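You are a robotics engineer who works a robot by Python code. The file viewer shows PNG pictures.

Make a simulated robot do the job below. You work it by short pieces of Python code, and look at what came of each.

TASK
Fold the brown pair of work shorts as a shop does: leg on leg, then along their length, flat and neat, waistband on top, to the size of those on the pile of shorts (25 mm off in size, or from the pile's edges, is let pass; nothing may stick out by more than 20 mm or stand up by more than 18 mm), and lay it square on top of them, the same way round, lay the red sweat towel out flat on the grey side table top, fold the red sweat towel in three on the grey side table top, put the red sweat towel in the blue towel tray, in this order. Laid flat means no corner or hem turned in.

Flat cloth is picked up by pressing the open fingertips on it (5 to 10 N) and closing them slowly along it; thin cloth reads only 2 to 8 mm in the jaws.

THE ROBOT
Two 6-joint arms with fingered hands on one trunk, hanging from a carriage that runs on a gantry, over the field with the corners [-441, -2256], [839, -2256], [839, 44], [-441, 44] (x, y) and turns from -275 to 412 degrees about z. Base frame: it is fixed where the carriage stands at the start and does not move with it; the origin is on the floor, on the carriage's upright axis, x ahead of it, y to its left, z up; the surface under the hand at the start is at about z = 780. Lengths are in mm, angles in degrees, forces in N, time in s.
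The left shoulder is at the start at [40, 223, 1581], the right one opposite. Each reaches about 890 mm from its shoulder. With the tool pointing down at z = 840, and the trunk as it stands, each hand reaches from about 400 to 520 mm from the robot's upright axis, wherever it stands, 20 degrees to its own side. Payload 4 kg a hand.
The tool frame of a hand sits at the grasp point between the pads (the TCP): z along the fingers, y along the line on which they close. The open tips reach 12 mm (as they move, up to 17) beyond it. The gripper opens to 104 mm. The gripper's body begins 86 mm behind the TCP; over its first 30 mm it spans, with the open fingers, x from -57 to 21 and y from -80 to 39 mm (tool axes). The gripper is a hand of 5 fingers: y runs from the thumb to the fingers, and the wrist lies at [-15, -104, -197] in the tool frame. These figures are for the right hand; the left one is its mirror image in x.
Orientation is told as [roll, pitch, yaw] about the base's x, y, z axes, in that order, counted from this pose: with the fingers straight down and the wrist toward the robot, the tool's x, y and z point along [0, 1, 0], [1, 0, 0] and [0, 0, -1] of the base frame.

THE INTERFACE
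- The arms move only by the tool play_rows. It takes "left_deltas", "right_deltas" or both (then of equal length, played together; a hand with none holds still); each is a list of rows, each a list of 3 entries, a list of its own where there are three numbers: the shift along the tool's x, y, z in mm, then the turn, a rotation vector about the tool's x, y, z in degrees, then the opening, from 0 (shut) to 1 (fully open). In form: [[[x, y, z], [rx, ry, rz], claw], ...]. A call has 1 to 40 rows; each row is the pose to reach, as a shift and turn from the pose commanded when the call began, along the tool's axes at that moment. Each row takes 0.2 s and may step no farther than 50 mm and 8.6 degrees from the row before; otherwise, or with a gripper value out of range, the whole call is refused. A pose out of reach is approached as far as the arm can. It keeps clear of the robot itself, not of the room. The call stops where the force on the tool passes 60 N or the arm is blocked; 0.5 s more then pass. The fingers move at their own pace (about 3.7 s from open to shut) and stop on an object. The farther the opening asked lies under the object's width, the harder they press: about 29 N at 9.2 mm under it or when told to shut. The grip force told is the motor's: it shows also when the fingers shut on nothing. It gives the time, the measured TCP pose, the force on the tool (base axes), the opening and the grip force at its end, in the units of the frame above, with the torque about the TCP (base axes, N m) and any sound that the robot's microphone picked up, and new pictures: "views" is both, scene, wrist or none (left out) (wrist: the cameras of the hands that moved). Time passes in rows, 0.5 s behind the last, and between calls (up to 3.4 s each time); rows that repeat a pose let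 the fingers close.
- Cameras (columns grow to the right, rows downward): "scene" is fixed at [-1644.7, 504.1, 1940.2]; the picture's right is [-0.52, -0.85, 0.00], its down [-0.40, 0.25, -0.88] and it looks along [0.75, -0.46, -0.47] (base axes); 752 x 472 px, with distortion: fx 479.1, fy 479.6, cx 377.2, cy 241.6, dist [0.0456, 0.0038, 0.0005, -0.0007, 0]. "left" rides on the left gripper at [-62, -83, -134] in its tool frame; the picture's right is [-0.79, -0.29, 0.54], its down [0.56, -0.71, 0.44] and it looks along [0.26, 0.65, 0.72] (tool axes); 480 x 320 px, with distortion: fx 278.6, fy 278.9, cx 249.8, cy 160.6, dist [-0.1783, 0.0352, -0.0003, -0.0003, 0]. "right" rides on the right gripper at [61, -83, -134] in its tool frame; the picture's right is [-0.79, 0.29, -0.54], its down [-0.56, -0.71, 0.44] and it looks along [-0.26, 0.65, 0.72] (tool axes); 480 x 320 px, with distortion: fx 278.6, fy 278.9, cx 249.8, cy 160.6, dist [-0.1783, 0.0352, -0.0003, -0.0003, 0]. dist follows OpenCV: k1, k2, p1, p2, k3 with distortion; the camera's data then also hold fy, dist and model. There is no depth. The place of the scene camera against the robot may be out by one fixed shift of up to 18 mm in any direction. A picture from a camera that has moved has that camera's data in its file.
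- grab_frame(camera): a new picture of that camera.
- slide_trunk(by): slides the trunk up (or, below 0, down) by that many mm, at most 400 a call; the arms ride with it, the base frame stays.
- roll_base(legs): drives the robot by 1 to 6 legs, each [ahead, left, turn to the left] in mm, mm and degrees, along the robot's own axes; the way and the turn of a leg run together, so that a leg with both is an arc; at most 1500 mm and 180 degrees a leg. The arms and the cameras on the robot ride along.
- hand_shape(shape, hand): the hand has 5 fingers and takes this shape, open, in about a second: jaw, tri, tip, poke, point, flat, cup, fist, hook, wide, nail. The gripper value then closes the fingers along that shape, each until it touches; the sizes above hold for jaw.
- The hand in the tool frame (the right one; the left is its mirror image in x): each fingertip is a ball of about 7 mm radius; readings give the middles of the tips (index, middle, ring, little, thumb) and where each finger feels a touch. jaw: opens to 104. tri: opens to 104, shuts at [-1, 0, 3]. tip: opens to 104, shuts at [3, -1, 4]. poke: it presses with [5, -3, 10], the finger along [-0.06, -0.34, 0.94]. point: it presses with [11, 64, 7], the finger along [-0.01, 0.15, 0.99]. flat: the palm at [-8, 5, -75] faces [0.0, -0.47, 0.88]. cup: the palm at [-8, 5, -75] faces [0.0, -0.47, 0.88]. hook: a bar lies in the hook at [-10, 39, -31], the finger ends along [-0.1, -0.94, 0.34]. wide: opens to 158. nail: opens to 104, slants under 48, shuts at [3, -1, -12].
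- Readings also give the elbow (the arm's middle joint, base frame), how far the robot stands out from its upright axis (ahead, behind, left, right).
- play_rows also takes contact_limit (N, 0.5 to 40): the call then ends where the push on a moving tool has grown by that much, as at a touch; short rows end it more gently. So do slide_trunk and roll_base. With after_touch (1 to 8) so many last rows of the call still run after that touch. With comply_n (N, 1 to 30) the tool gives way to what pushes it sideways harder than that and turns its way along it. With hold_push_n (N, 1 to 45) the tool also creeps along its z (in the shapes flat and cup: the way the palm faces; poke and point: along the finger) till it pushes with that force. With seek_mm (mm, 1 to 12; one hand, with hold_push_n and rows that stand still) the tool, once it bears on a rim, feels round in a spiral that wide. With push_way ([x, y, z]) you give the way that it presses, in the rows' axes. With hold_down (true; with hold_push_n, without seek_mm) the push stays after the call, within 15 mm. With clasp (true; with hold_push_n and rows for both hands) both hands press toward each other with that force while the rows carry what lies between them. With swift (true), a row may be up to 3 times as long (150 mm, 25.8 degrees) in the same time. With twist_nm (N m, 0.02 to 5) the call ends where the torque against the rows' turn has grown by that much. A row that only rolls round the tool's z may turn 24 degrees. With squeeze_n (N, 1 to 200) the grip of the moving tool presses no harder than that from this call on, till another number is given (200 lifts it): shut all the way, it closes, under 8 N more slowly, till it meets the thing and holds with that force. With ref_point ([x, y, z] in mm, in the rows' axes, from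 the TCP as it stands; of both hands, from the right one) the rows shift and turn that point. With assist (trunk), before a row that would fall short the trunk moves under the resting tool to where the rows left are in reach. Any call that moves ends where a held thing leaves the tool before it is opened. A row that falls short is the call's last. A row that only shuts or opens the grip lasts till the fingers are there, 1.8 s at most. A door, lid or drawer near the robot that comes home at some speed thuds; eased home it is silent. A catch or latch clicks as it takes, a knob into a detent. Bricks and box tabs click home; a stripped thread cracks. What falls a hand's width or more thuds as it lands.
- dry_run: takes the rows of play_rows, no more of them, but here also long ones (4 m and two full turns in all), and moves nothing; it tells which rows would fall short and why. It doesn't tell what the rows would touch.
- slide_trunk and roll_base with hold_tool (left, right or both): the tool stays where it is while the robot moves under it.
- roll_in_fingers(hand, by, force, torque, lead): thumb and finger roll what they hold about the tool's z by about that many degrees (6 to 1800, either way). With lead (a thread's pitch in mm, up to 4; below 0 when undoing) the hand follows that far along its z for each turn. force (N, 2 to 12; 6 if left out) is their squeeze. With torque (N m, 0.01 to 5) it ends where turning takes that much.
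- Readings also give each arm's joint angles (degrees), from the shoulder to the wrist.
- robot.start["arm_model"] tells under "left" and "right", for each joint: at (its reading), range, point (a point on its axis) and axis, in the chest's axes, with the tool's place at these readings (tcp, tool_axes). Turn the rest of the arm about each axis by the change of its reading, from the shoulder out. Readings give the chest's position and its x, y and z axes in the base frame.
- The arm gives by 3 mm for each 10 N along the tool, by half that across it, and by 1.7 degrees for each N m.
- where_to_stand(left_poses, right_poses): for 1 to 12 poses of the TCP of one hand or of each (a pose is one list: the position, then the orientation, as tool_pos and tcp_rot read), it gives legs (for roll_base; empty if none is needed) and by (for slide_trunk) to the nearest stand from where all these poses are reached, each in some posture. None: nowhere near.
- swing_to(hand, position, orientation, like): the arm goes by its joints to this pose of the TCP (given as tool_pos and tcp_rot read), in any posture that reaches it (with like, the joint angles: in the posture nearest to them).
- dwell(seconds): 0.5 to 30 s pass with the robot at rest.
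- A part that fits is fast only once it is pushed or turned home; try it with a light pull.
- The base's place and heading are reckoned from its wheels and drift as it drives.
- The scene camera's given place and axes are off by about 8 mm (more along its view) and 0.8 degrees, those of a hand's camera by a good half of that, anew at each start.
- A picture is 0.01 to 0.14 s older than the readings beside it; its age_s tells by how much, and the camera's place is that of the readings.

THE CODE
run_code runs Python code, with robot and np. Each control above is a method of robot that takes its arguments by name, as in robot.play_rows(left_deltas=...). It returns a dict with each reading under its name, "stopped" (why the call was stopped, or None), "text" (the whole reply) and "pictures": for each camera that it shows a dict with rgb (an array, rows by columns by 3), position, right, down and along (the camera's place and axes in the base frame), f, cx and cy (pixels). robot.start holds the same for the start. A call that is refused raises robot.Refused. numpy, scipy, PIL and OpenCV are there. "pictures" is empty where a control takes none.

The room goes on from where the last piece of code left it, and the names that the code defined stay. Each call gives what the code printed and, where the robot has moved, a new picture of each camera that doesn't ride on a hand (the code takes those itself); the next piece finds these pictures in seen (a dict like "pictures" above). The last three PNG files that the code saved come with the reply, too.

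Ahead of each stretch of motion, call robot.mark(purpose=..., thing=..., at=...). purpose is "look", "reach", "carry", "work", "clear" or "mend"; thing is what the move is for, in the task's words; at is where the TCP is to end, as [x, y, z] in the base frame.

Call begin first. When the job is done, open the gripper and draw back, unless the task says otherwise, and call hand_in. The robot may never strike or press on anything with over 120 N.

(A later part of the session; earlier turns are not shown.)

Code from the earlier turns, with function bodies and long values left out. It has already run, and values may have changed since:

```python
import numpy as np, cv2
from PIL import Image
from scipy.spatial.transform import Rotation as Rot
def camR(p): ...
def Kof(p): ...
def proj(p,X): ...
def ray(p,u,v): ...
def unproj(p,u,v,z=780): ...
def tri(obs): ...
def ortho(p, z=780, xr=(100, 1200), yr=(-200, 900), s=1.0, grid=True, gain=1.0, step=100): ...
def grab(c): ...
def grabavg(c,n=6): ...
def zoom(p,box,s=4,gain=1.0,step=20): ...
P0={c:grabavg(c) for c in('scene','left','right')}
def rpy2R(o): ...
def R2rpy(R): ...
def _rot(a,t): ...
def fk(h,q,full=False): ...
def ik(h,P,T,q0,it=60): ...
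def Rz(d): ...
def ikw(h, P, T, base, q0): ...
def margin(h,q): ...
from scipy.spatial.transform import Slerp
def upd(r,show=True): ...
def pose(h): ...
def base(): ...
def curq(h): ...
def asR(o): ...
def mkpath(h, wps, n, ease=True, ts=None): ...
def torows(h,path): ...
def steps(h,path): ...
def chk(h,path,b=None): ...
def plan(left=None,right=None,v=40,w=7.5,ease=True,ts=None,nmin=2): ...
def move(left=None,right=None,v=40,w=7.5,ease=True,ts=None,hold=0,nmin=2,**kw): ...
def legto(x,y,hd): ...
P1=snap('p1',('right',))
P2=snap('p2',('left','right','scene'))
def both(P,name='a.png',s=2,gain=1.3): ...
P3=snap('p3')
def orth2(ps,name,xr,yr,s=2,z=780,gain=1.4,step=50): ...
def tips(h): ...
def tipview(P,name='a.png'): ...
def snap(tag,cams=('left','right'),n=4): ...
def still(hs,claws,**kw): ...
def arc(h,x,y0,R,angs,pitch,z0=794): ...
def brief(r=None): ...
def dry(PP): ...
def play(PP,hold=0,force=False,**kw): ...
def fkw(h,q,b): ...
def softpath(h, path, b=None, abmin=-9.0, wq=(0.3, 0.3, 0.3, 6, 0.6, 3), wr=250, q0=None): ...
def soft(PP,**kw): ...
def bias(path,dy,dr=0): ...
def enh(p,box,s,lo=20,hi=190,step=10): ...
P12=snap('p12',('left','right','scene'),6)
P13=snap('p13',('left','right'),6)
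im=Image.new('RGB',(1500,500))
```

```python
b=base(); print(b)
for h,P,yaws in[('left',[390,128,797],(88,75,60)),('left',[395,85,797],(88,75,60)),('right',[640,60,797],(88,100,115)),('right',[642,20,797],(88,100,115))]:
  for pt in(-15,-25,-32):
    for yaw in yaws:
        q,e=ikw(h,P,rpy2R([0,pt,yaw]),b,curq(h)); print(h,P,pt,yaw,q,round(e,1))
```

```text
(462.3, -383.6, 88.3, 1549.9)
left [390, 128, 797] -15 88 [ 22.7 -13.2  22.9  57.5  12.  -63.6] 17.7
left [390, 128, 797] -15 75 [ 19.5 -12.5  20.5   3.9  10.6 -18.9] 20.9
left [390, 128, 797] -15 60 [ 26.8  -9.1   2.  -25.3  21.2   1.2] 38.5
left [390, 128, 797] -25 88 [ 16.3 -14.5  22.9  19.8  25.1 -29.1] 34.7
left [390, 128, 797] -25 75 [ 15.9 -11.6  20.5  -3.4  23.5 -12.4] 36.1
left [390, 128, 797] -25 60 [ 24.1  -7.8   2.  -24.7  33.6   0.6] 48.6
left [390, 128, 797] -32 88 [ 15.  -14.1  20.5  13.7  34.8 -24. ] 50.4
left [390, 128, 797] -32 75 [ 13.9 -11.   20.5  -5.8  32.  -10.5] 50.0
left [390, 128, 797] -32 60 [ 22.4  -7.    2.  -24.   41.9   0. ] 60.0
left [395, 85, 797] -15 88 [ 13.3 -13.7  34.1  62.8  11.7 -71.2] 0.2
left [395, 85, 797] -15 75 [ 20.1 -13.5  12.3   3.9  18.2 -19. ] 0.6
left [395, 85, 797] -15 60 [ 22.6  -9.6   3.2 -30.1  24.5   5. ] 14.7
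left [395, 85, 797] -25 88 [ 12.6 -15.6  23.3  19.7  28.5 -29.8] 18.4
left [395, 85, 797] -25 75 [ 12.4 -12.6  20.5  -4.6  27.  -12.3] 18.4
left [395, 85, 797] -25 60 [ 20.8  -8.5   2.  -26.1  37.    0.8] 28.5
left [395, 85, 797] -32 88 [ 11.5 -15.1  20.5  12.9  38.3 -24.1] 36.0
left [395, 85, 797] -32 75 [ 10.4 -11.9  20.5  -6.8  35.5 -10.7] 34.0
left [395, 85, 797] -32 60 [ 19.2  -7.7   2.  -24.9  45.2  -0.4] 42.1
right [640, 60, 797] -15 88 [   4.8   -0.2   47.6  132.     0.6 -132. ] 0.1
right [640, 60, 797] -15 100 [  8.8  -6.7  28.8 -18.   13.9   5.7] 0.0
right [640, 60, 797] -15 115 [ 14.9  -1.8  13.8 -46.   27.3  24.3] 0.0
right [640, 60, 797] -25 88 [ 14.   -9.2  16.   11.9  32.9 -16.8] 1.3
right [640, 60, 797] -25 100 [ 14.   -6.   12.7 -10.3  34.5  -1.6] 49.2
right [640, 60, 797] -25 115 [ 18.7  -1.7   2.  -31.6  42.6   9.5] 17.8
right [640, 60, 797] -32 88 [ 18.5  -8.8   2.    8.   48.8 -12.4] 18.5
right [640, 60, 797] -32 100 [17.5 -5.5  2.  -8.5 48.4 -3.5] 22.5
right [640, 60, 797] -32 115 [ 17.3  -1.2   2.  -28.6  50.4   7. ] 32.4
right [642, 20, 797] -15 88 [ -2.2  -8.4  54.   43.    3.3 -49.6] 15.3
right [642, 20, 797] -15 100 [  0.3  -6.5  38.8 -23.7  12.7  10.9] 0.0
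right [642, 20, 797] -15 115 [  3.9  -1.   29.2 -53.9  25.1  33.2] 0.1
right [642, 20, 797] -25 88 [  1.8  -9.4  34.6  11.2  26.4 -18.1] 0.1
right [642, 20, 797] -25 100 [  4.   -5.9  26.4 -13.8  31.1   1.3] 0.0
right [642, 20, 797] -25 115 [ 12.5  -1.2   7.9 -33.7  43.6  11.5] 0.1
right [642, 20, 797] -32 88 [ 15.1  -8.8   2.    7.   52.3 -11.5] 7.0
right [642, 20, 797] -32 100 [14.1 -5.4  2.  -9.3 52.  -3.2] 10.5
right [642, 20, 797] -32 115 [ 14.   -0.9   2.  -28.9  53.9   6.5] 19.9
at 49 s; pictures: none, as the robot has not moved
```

```python
def track(h,wps,b,q0=None,n=30,show=True):
    q=curq(h) if q0 is None else q0
    if q0 is None: p0,r0=fkw(h,q,b)
    else: p0,r0=fkw(h,q,b)
    out=[]
    for w in wps:
        P=np.array(w[0],float); T=asR(w[1]); sl=Slerp([0,1],Rot.from_matrix([r0,T])); E=0; q5=999; ab=999; dq=0
        for u in np.linspace(0,1,n+1)[1:]:
            qn,e=ikw(h,p0+(P-p0)*u,sl(u).as_matrix(),b,q); dq=max(dq,np.abs(qn-q).max()); q=qn; E=max(E,e); q5=min(q5,abs(q[4])); ab=min(ab,q[1])
        if show: print(h,P,R2rpy(T),'q',q,'err %.1f min|q5| %.0f minab %.0f dq %.0f'%(E,q5,ab,dq))
        p0,r0=P,T
    return q
for b in[(462.3,-383.6,88.3,1450),(505,-330,88.3,1450)]:
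  print(b)
  dx=b[0]-462; dy=b[1]+383.6
  track('left',[([300+dx,80+dy,865],[0,-35,62]),([385,125,830],[0,-5,52]),([390,128,797],[0,-3,52]),([395,85,797],[0,-3,52])],b)
  track('right',[([690+dx,-20+dy,865],[0,-35,112]),([640,60,830],[0,-5,122]),([640,60,797],[0,-3,122]),([642,20,797],[0,-3,122])],b)
```

```text
(462.3, -383.6, 88.3, 1450)
left [300.3  80.  865. ] [  0. -35.  62.] q [ -9.9   3.5  67.9 -63.7  28.7  55.7] err 0.1 min|q5| 16 minab -7 dq 3
left [385. 125. 830.] [ 0. -5. 52.] q [   9.     0.3   61.1 -142.1   40.7  120.9] err 0.2 min|q5| 27 minab 0 dq 3
left [390. 128. 797.] [ 0. -3. 52.] q [  13.1   -0.8   49.5 -140.3   35.3  116.2] err 0.0 min|q5| 35 minab -1 dq 0
left [395.  85. 797.] [ 0. -3. 52.] q [   4.9   -1.4   60.5 -143.5   37.4  119.4] err 0.0 min|q5| 35 minab -1 dq 0
right [690.3 -20.  865. ] [  0. -35. 112.] q [-23.9   7.2  78.5 -51.1  28.4  47.5] err 0.1 min|q5| 24 minab -4 dq 2
right [640.  60. 830.] [  0.  -5. 122.] q [  -1.8    8.8   73.  -134.    41.6  122.1] err 0.2 min|q5| 25 minab 7 dq 3
right [640.  60. 797.] [  0.  -3. 122.] q [   0.8    7.4   64.2 -132.9   38.3  117.4] err 0.0 min|q5| 38 minab 7 dq 0
right [642.  20. 797.] [  0.  -3. 122.] q [  -5.9    8.4   71.2 -132.4   38.1  118.3] err 0.0 min|q5| 38 minab 7 dq 0
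(505, -330, 88.3, 1450)
left [343.  133.6 865. ] [  0. -35.  62.] q [ -9.9   3.5  67.9 -63.7  28.7  55.7] err 0.1 min|q5| 16 minab -7 dq 3
left [385. 125. 830.] [ 0. -5. 52.] q [  -0.8    5.4   72.4 -137.    42.8  120.6] err 0.2 min|q5| 27 minab 4 dq 3
left [390. 128. 797.] [ 0. -3. 52.] q [   2.4    3.8   63.  -136.7   38.9  116.5] err 0.0 min|q5| 39 minab 4 dq 0
left [395.  85. 797.] [ 0. -3. 52.] q [  -4.9    3.4   71.1 -138.    39.1  118. ] err 0.0 min|q5| 39 minab 3 dq 0
right [733.   33.6 865. ] [  0. -35. 112.] q [-23.9   7.2  78.5 -51.1  28.4  47.5] err 0.1 min|q5| 24 minab -4 dq 2
right [640.  60. 830.] [  0.  -5. 122.] q [ -10.8    4.3   82.8 -140.4   40.9  125.2] err 0.2 min|q5| 25 minab 4 dq 4
right [640.  60. 797.] [  0.  -3. 122.] q [  -8.3    3.3   74.7 -139.7   37.7  121.5] err 0.0 min|q5| 38 minab 3 dq 0
right [642.  20. 797.] [  0.  -3. 122.] q [ -14.7    3.9   80.  -138.4   36.7  120.8] err 0.0 min|q5| 37 minab 3 dq 0
at 49 s; pictures: none, as the robot has not moved
```

```python
robot.mark(purpose='mend',thing='brown pair of work shorts',at=[640,62,830])
r=upd(robot.slide_trunk(by=-85),False)
r=move(left=[([305,80,880],[0,-35,62],0.25),([400,122,835],[0,-3,52],0.08)],right=[([690,-20,880],[0,-35,112],0.25),([640,62,835],[0,-3,122],0.08)],v=30,w=6.5)
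P14=snap('p14',('left','right'),4); both(P14,'a.png')
orth2([P14['left'],P14['right']],'b.png',(250,800),(-100,350),s=1.8,gain=1.1,step=50,z=797)
```

```text
t 53.4 stopped None base [463.4, -383.6, 88.3] chest [462.3, -383.6, 1465.3]
  left [399.1, 121.8, 833.7] [0.4, -2.7, 52.2] F [-0.1, 0.0, 0.3] w 8.8 g 0.0 q [10.3, -1.9, 0.0, 58.6, -147.4, 40.0, 123.3]
  right [639.1, 61.4, 835.2] [0.1, -3.0, 121.8] F [-0.2, 0.2, 0.0] w 10.0 g 1.4 q [-0.6, 8.4, 0.0, 70.9, -136.4, 41.9, 123.6]
at 53 s; pictures: scene, a.png, b.png
```

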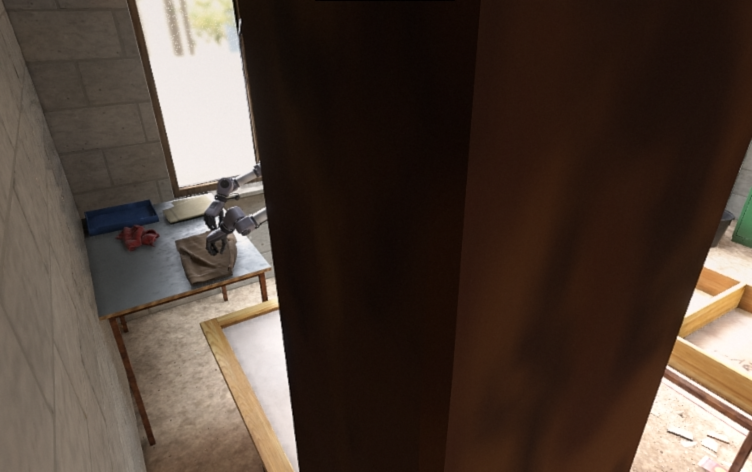

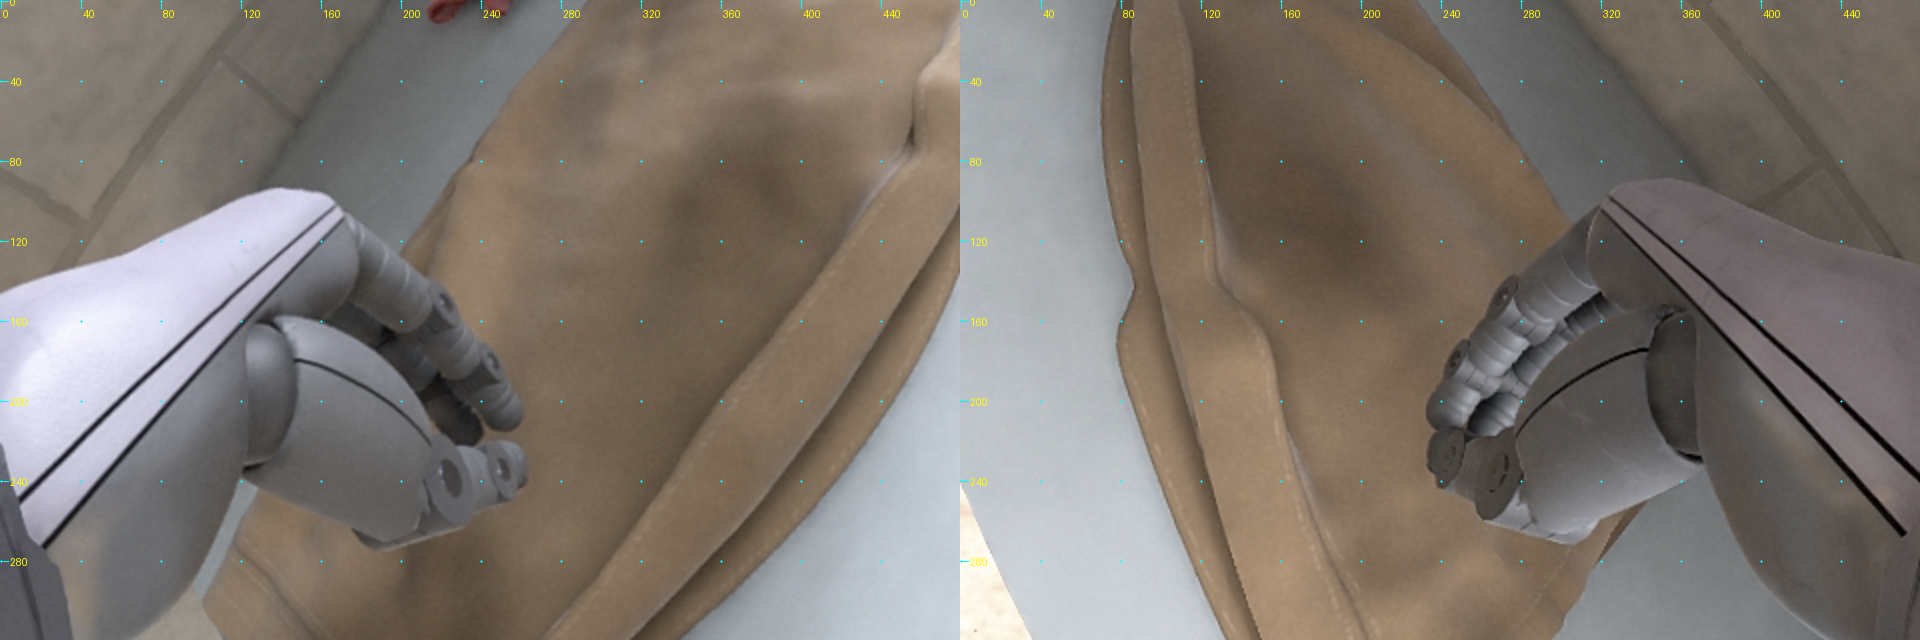

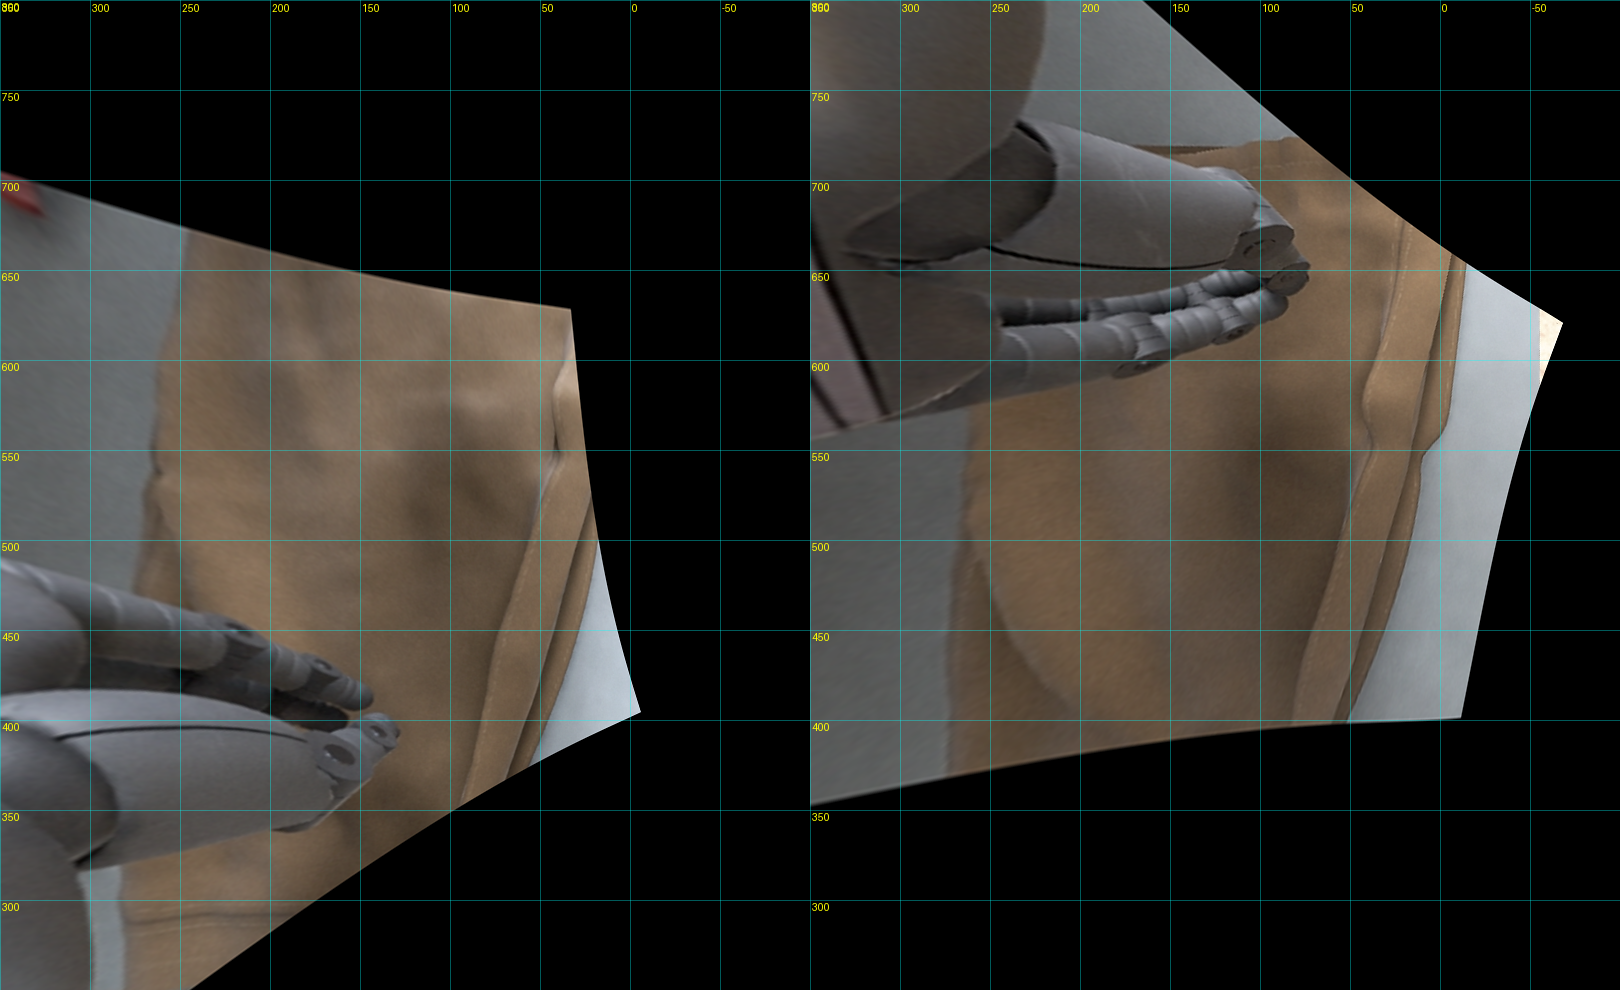

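```python
robot.mark(purpose='mend',thing='brown pair of work shorts',at=[640,20,796])
r=move(left=[([402,106,798],[0,0,52],0.08)],right=[([640,56,798],[0,0,122],0.08)],v=14)
r=move(left=[([398,72,797],[0,0,52],0.08)],right=[([638,22,797],[0,0,122],0.08)],v=7,ease=False,hold_push_n=1.5)
P15=snap('p15',('left','right','scene'),4); both(P15,'a.png')
orth2([P15['left'],P15['right']],'b.png',(250,800),(-100,350),s=1.8,gain=1.1,step=50,z=792)
enh(P15['scene'],(160,200,270,300),10).save('c.png')
```

```text
t 54.6 stopped None base [463.4, -383.5, 88.3] chest [462.3, -383.5, 1465.3]
  left [402.3, 106.6, 798.6] [0.1, -0.2, 52.2] F [-0.3, 0.1, 0.2] w 9.2 g 0.1 q [11.6, -2.6, 0.0, 50.4, -146.8, 35.5, 120.6]
  right [640.0, 57.0, 797.4] [0.1, -0.3, 122.3] F [-0.4, -0.1, 0.4] w 8.4 g 0.0 q [2.2, 7.1, 0.0, 61.1, -135.6, 38.3, 118.5]
t 56.4 stopped None base [463.4, -383.5, 88.3] chest [462.3, -383.0, 1465.3]
  left [397.2, 72.9, 796.1] [-0.2, -0.1, 51.9] F [0.8, 1.2, 2.4] w 7.6 g 0.0 q [5.2, -2.2, 0.0, 58.2, -147.1, 37.4, 121.1]
  right [638.4, 22.7, 796.3] [-0.2, 0.1, 122.2] F [-1.3, 0.7, 1.9] w 7.6 g 0.1 q [-3.7, 7.4, 0.0, 67.7, -136.8, 38.5, 120.4]
at 57 s; pictures: scene, a.png, b.png, c.png
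```

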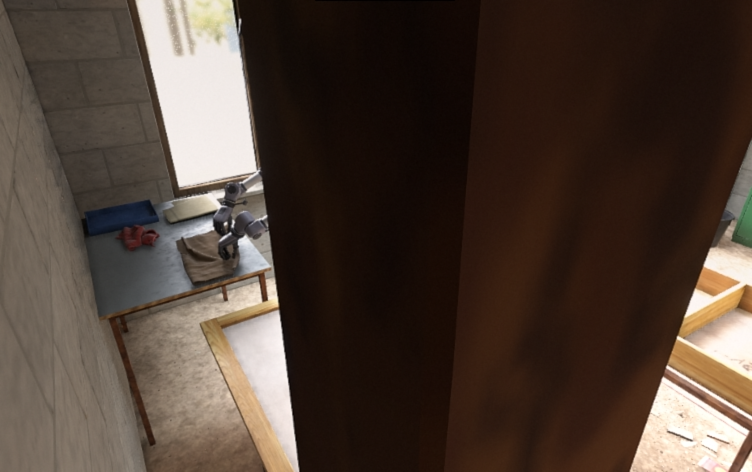

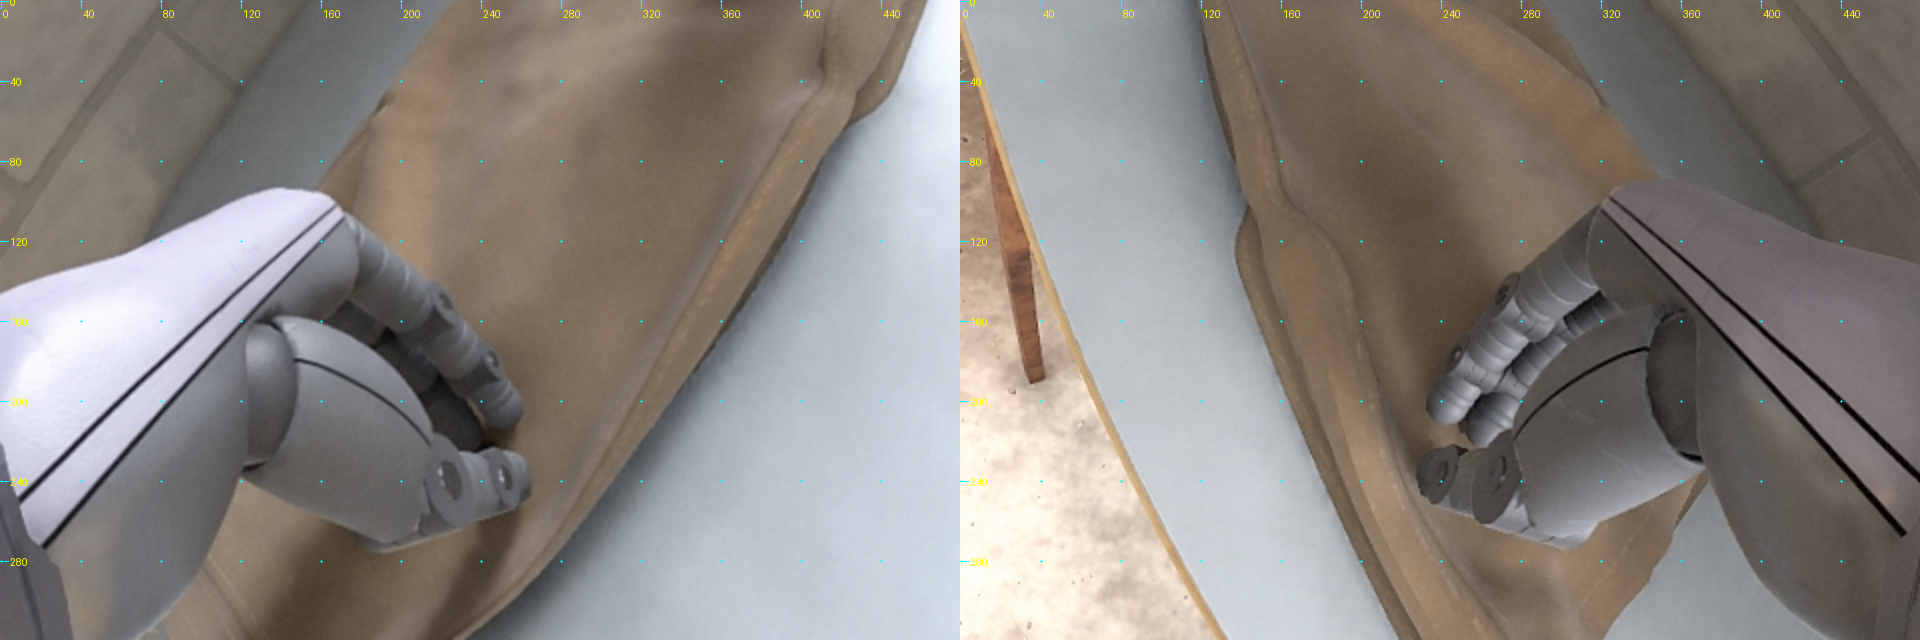

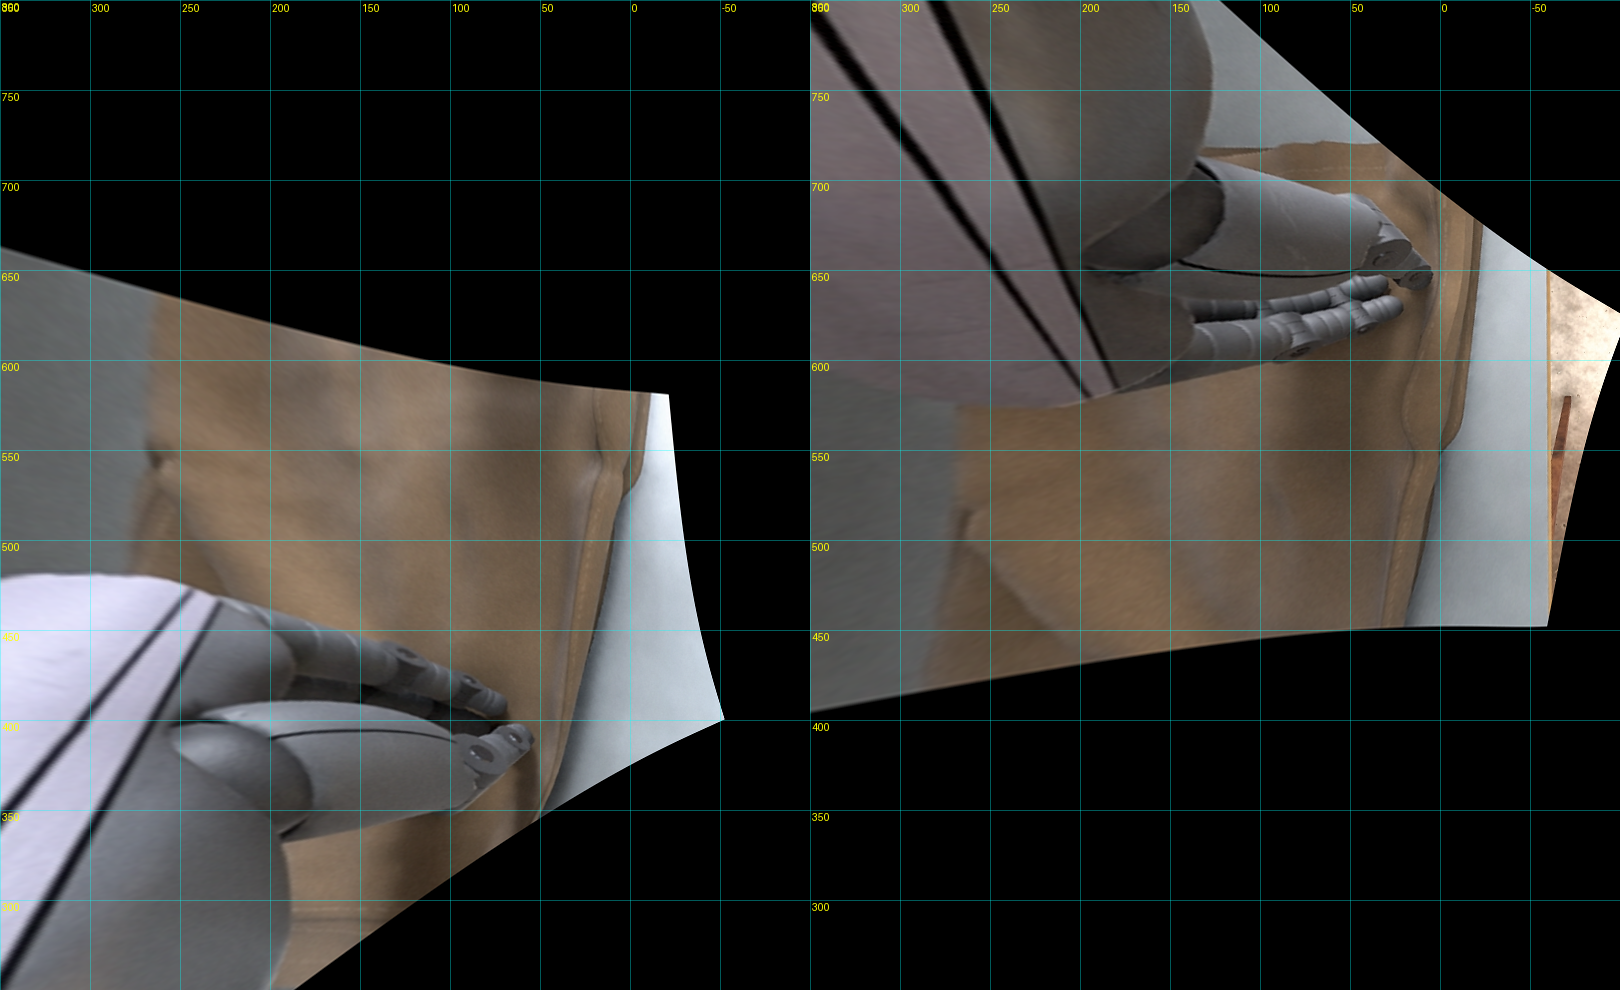

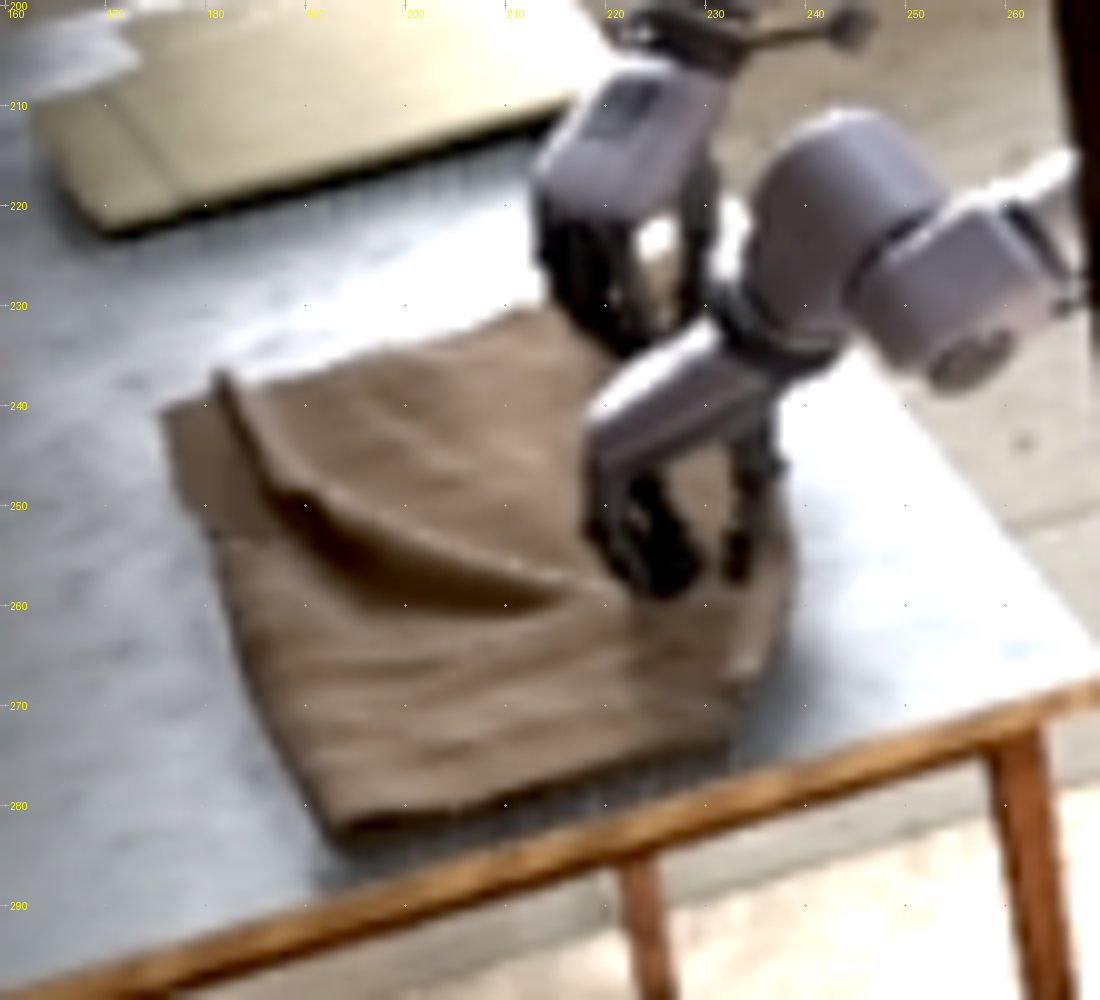

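```python
robot.mark(purpose='clear',thing='brown pair of work shorts',at=[620,30,920])
r=move(left=[([398,76,830],[0,0,52],0.1),([385,75,920],[0,-3,52],0.3)],right=[([638,26,830],[0,0,122],0.1),([620,30,920],[0,-3,122],0.3)],v=30)
P16=snap('p16',('left','right','scene'),4); both(P16,'a.png')
orth2([P16['left'],P16['right']],'b.png',(220,800),(-100,350),s=1.8,gain=1.1,step=50,z=792)
enh(P16['scene'],(160,200,270,300),10).save('c.png')
```

```text
t 58.4 stopped None base [463.4, -383.5, 88.3] chest [462.3, -383.5, 1465.3]
  left [385.2, 74.1, 919.1] [0.0, -2.9, 52.0] F [0.0, 0.2, 0.1] w 30.4 g 0.0 q [-1.1, 0.2, 0.0, 89.6, -153.0, 57.7, 135.2]
  right [620.1, 30.2, 920.1] [0.1, -3.1, 121.7] F [-0.2, 0.3, -0.4] w 30.4 g 0.0 q [-8.1, 9.7, 0.0, 96.4, -145.8, 55.3, 139.9]
at 58 s; pictures: scene, a.png, b.png, c.png
```

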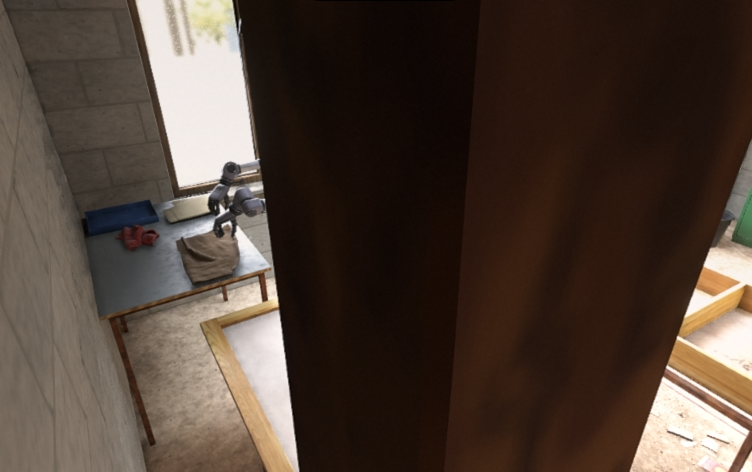

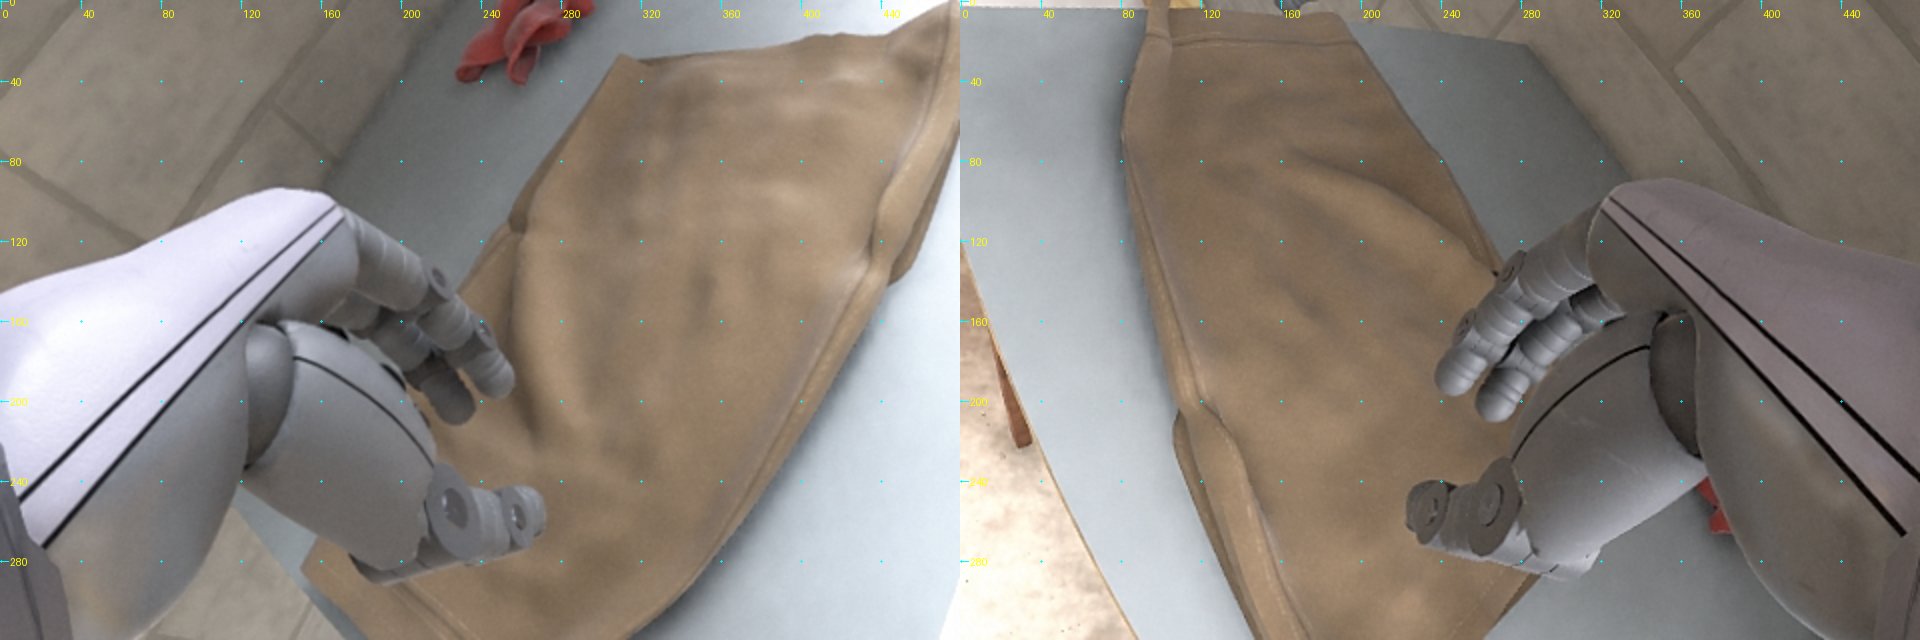

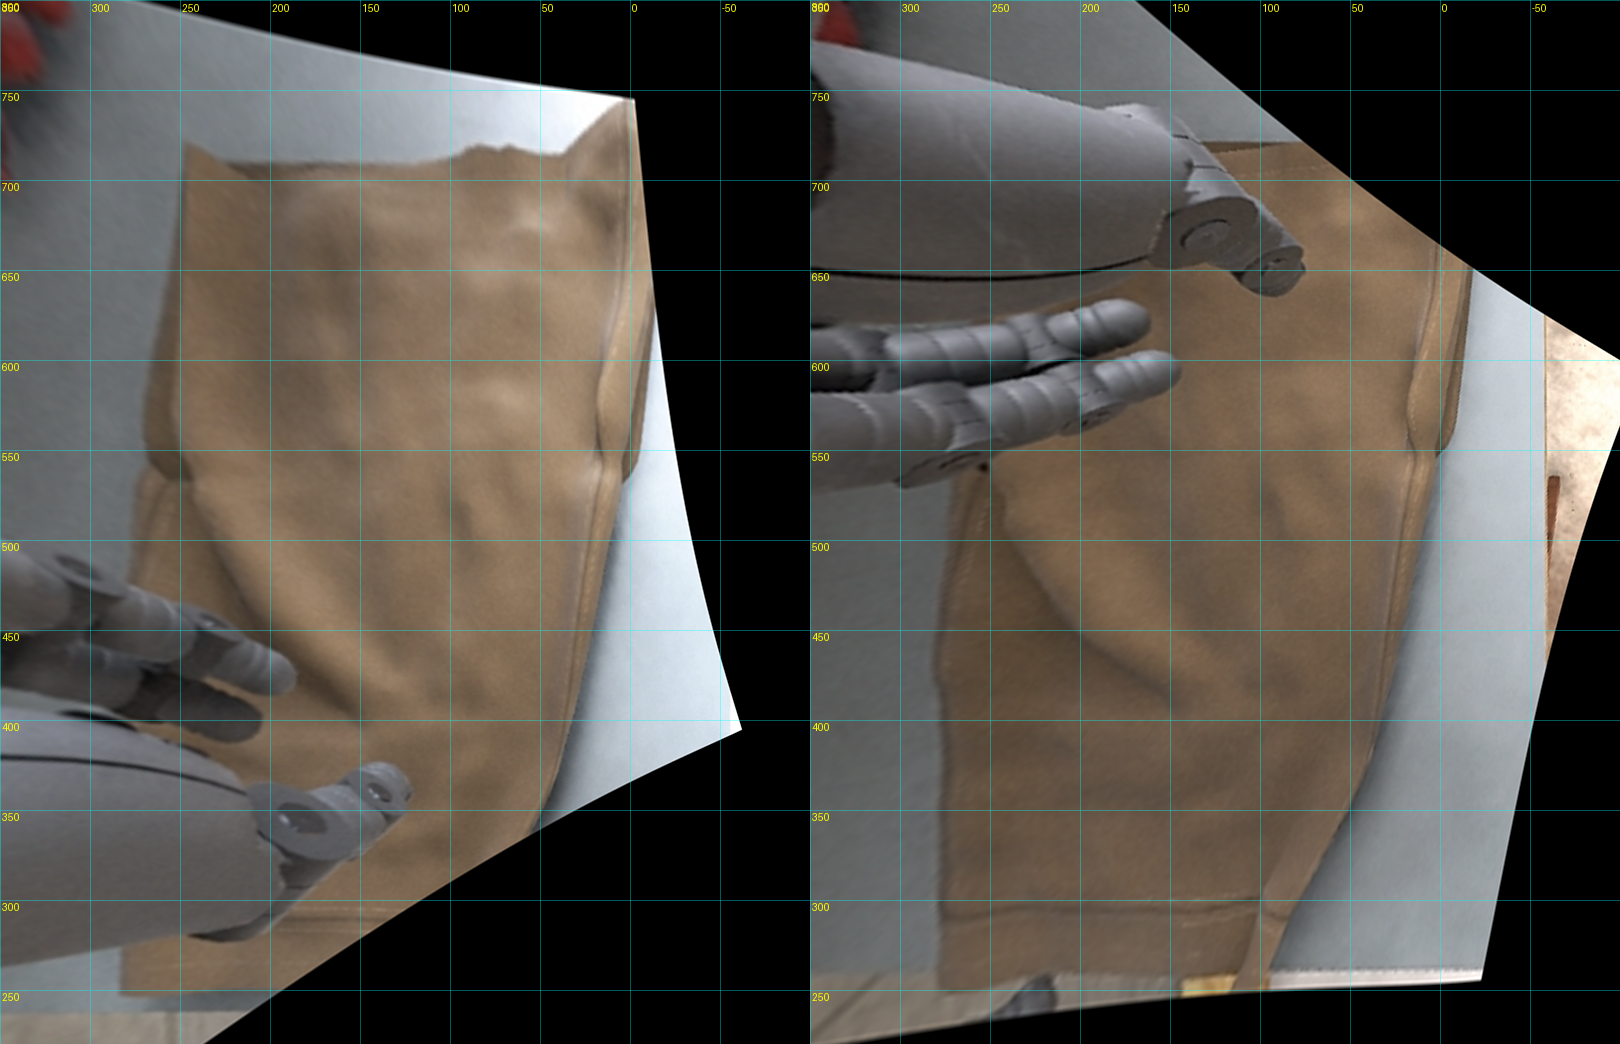

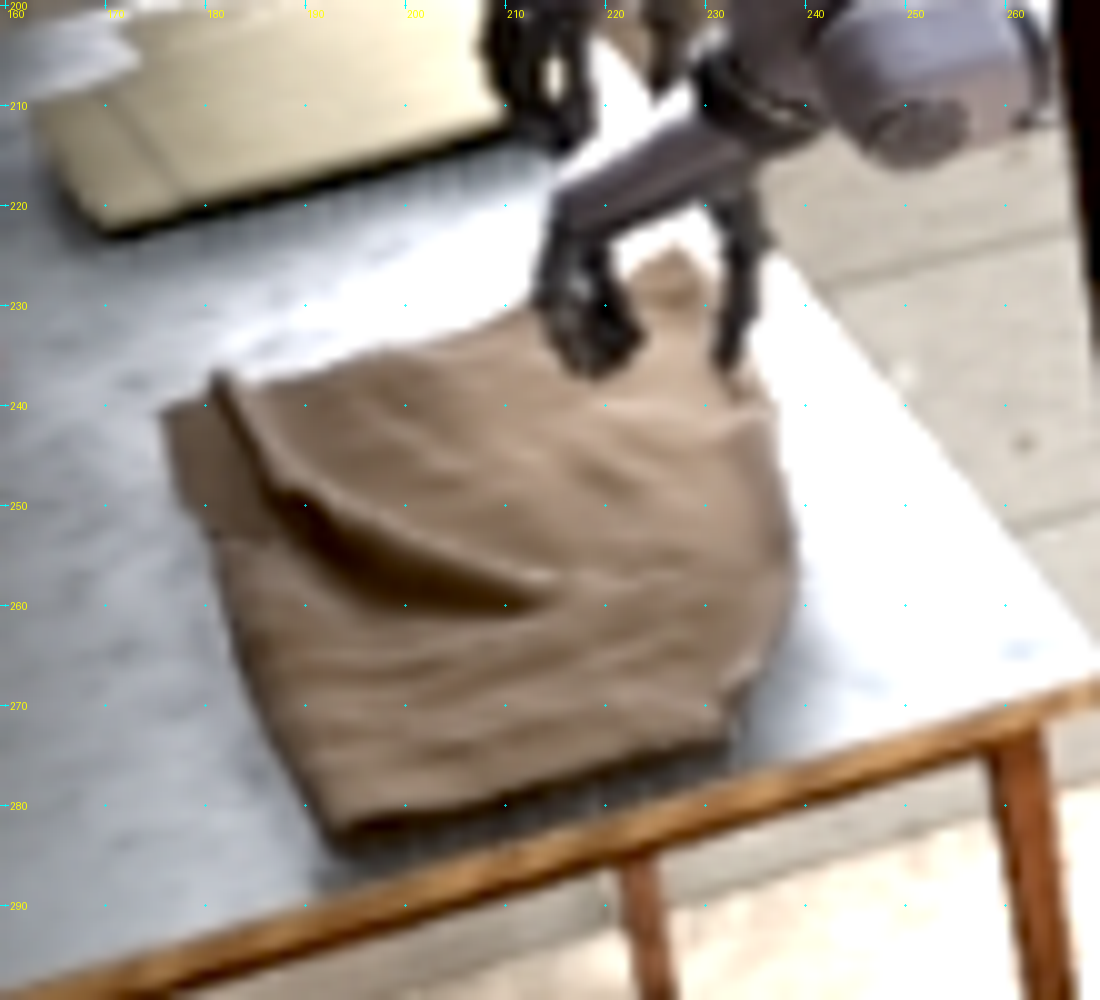

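```python
bA=(-215,42,17,1465)
def relq(h): return curq(h)
print('grasp')
qa={}
qa['left']=track('left',[([255,275,840],[0,0,-35]),([262,272,796],[0,0,-35])],bA)
qa['right']=track('right',[([255,120,840],[0,0,52]),([262,125,796],[0,0,52])],bA)
print('lift')
bB=(-215,42,17,1625); qb={}
qb['left']=track('left',[([300,272,1100],[0,-25,-30]),([300,272,1310],[0,-50,-25])],bB,qa['left'])
qb['right']=track('right',[([300,118,1100],[0,-25,52]),([300,118,1310],[0,-50,52])],bB,qa['right'])
print('pile')
bC=(835,-330,72,1625)
qc={}
qc['left']=track('left',[([935,225,1300],[0,-50,40]),([925,-50,1060],[0,-30,35]),([930,100,1030],[0,-20,38])],bC,qb['left'])
qc['right']=track('right',[([1090,215,1300],[0,-50,120]),([1080,-60,1060],[0,-30,115]),([1085,90,1030],[0,-20,118])],bC,qb['right'])
bD=(835,-300,72,1465)
track('left',[([930,235,830],[0,0,38])],bD,qc['left']);track('right',[([1085,228,830],[0,0,122])],bD,qc['right']);
```

```text
grasp
left [255. 275. 840.] [  0.   0. -35.] q [  18.2    0.3   49.3 -141.1   49.7  106.9] err 0.1 min|q5| 50 minab 0 dq 2
left [262. 272. 796.] [  0.   0. -35.] q [  25.7   -0.9   26.8 -131.7   38.1   92.9] err 0.0 min|q5| 38 minab -1 dq 1
right [255. 120. 840.] [ 0.  0. 52.] q [   5.2   -3.8   68.3 -155.9   44.9  131.4] err 0.1 min|q5| 45 minab -4 dq 1
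right [262. 125. 796.] [ 0.  0. 52.] q [  10.2   -3.9   51.9 -150.    34.7  123.9] err 0.0 min|q5| 35 minab -4 dq 1
lift
left [ 300.  272. 1100.] [  0. -25. -30.] q [  12.7    1.3   60.9 -112.1   45.3   94.3] err 0.2 min|q5| 39 minab -1 dq 3
left [ 300.  272. 1310.] [  0. -50. -25.] q [  5.9   2.7  91.6 -99.8  43.1 104.2] err 0.1 min|q5| 43 minab 1 dq 1
right [ 300.  118. 1100.] [  0. -25.  52.] q [   0.2    0.1   76.8 -120.1   35.9  107.4] err 0.1 min|q5| 35 minab -4 dq 1
right [ 300.  118. 1310.] [  0. -50.  52.] q [  -4.3    2.1  103.3 -105.4   36.4  109.4] err 0.1 min|q5| 36 minab 0 dq 1
pile
left [ 935.  225. 1300.] [  0. -50.  40.] q [   1.3   -0.2   95.2 -105.9   33.4  106.7] err 0.0 min|q5| 33 minab -0 dq 0
left [ 925.  -50. 1060.] [  0. -30.  35.] q [-33.6 -16.4  87.7 -94.7  33.8  59.5] err 0.2 min|q5| 34 minab -16 dq 2
left [ 930.  100. 1030.] [ -0. -20.  38.] q [  -8.8   -6.1   74.4 -121.2   29.4   98.8] err 0.1 min|q5| 29 minab -16 dq 1
right [1090.  215. 1300.] [ -0. -50. 120.] q [ 14.5   4.   78.2 -92.5  49.1  96.2] err 0.0 min|q5| 37 minab 2 dq 1
right [1080.  -60. 1060.] [  0. -30. 115.] q [-25.5   9.6  85.3 -80.4  39.7  69.9] err 0.2 min|q5| 40 minab 4 dq 2
right [1085.   90. 1030.] [  0. -20. 118.] q [   1.5    4.3   63.9 -108.1   42.6   88.6] err 0.1 min|q5| 40 minab 4 dq 1
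left [930. 235. 830.] [ 0.  0. 38.] q [  18.4   -2.3   48.  -151.1   38.3  127.7] err 0.1 min|q5| 30 minab -6 dq 2
right [1085.  228.  830.] [  0.   0. 122.] q [  39.9   -1.8    7.7 -127.3   33.    89.1] err 0.2 min|q5| 33 minab -2 dq 9
at 58 s; pictures: none, as the robot has not moved
```

```python
robot.mark(purpose='reach',thing='brown pair of work shorts',at=[255,120,840])
r=upd(robot.roll_base(legs=[legto(-190,36,18)]))
P17=snap('p17',('left','right'),4)
r=upd(robot.slide_trunk(by=-25),False)
r=move(left=[([245,280,850],[0,0,-32],0.5)],right=[([245,105,850],[0,0,52],0.5)],v=25,nmin=5)
P18=snap('p18',('left','right'),4); both(P18,'a.png'); both(P17,'c.png')
orth2([P18['left'],P18['right']],'b.png',(200,500),(20,350),s=2.8,gain=1.2,step=50,z=785)
```

```text
t 62.5 stopped None base [-166.7, 23.3, 16.3] chest [-163.9, 25.7, 1465.3]
  left [248.1, 239.3, 919.1] [0.0, -2.8, -20.2] F [0.1, 0.1, 0.1] w 30.4 g 0.1 q [-1.0, 0.2, 0.0, 89.6, -153.0, 57.7, 135.2]
  right [277.3, 2.0, 919.2] [0.2, -2.9, 49.5] F [0.1, 0.6, -0.2] w 30.4 g 0.1 q [-8.2, 9.7, 0.0, 96.3, -145.9, 55.4, 139.9]
  !! cut short leg 1
t 65.3 stopped None base [-166.5, 22.8, 16.4] chest [-163.5, 24.9, 1440.7]
  left [244.8, 280.7, 849.7] [0.2, 0.0, -32.3] F [0.1, -0.1, 0.0] w 50.4 g 0.1 q [5.1, 5.8, 0.0, 73.7, -140.9, 57.8, 116.7]
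  right [244.1, 105.6, 849.5] [-0.2, 0.0, 51.9] F [0.1, 0.2, 0.1] w 50.4 g 0.1 q [-6.3, -8.3, 0.0, 87.0, -162.6, 52.0, 134.2]
at 65 s; pictures: scene, a.png, c.png, b.png
```

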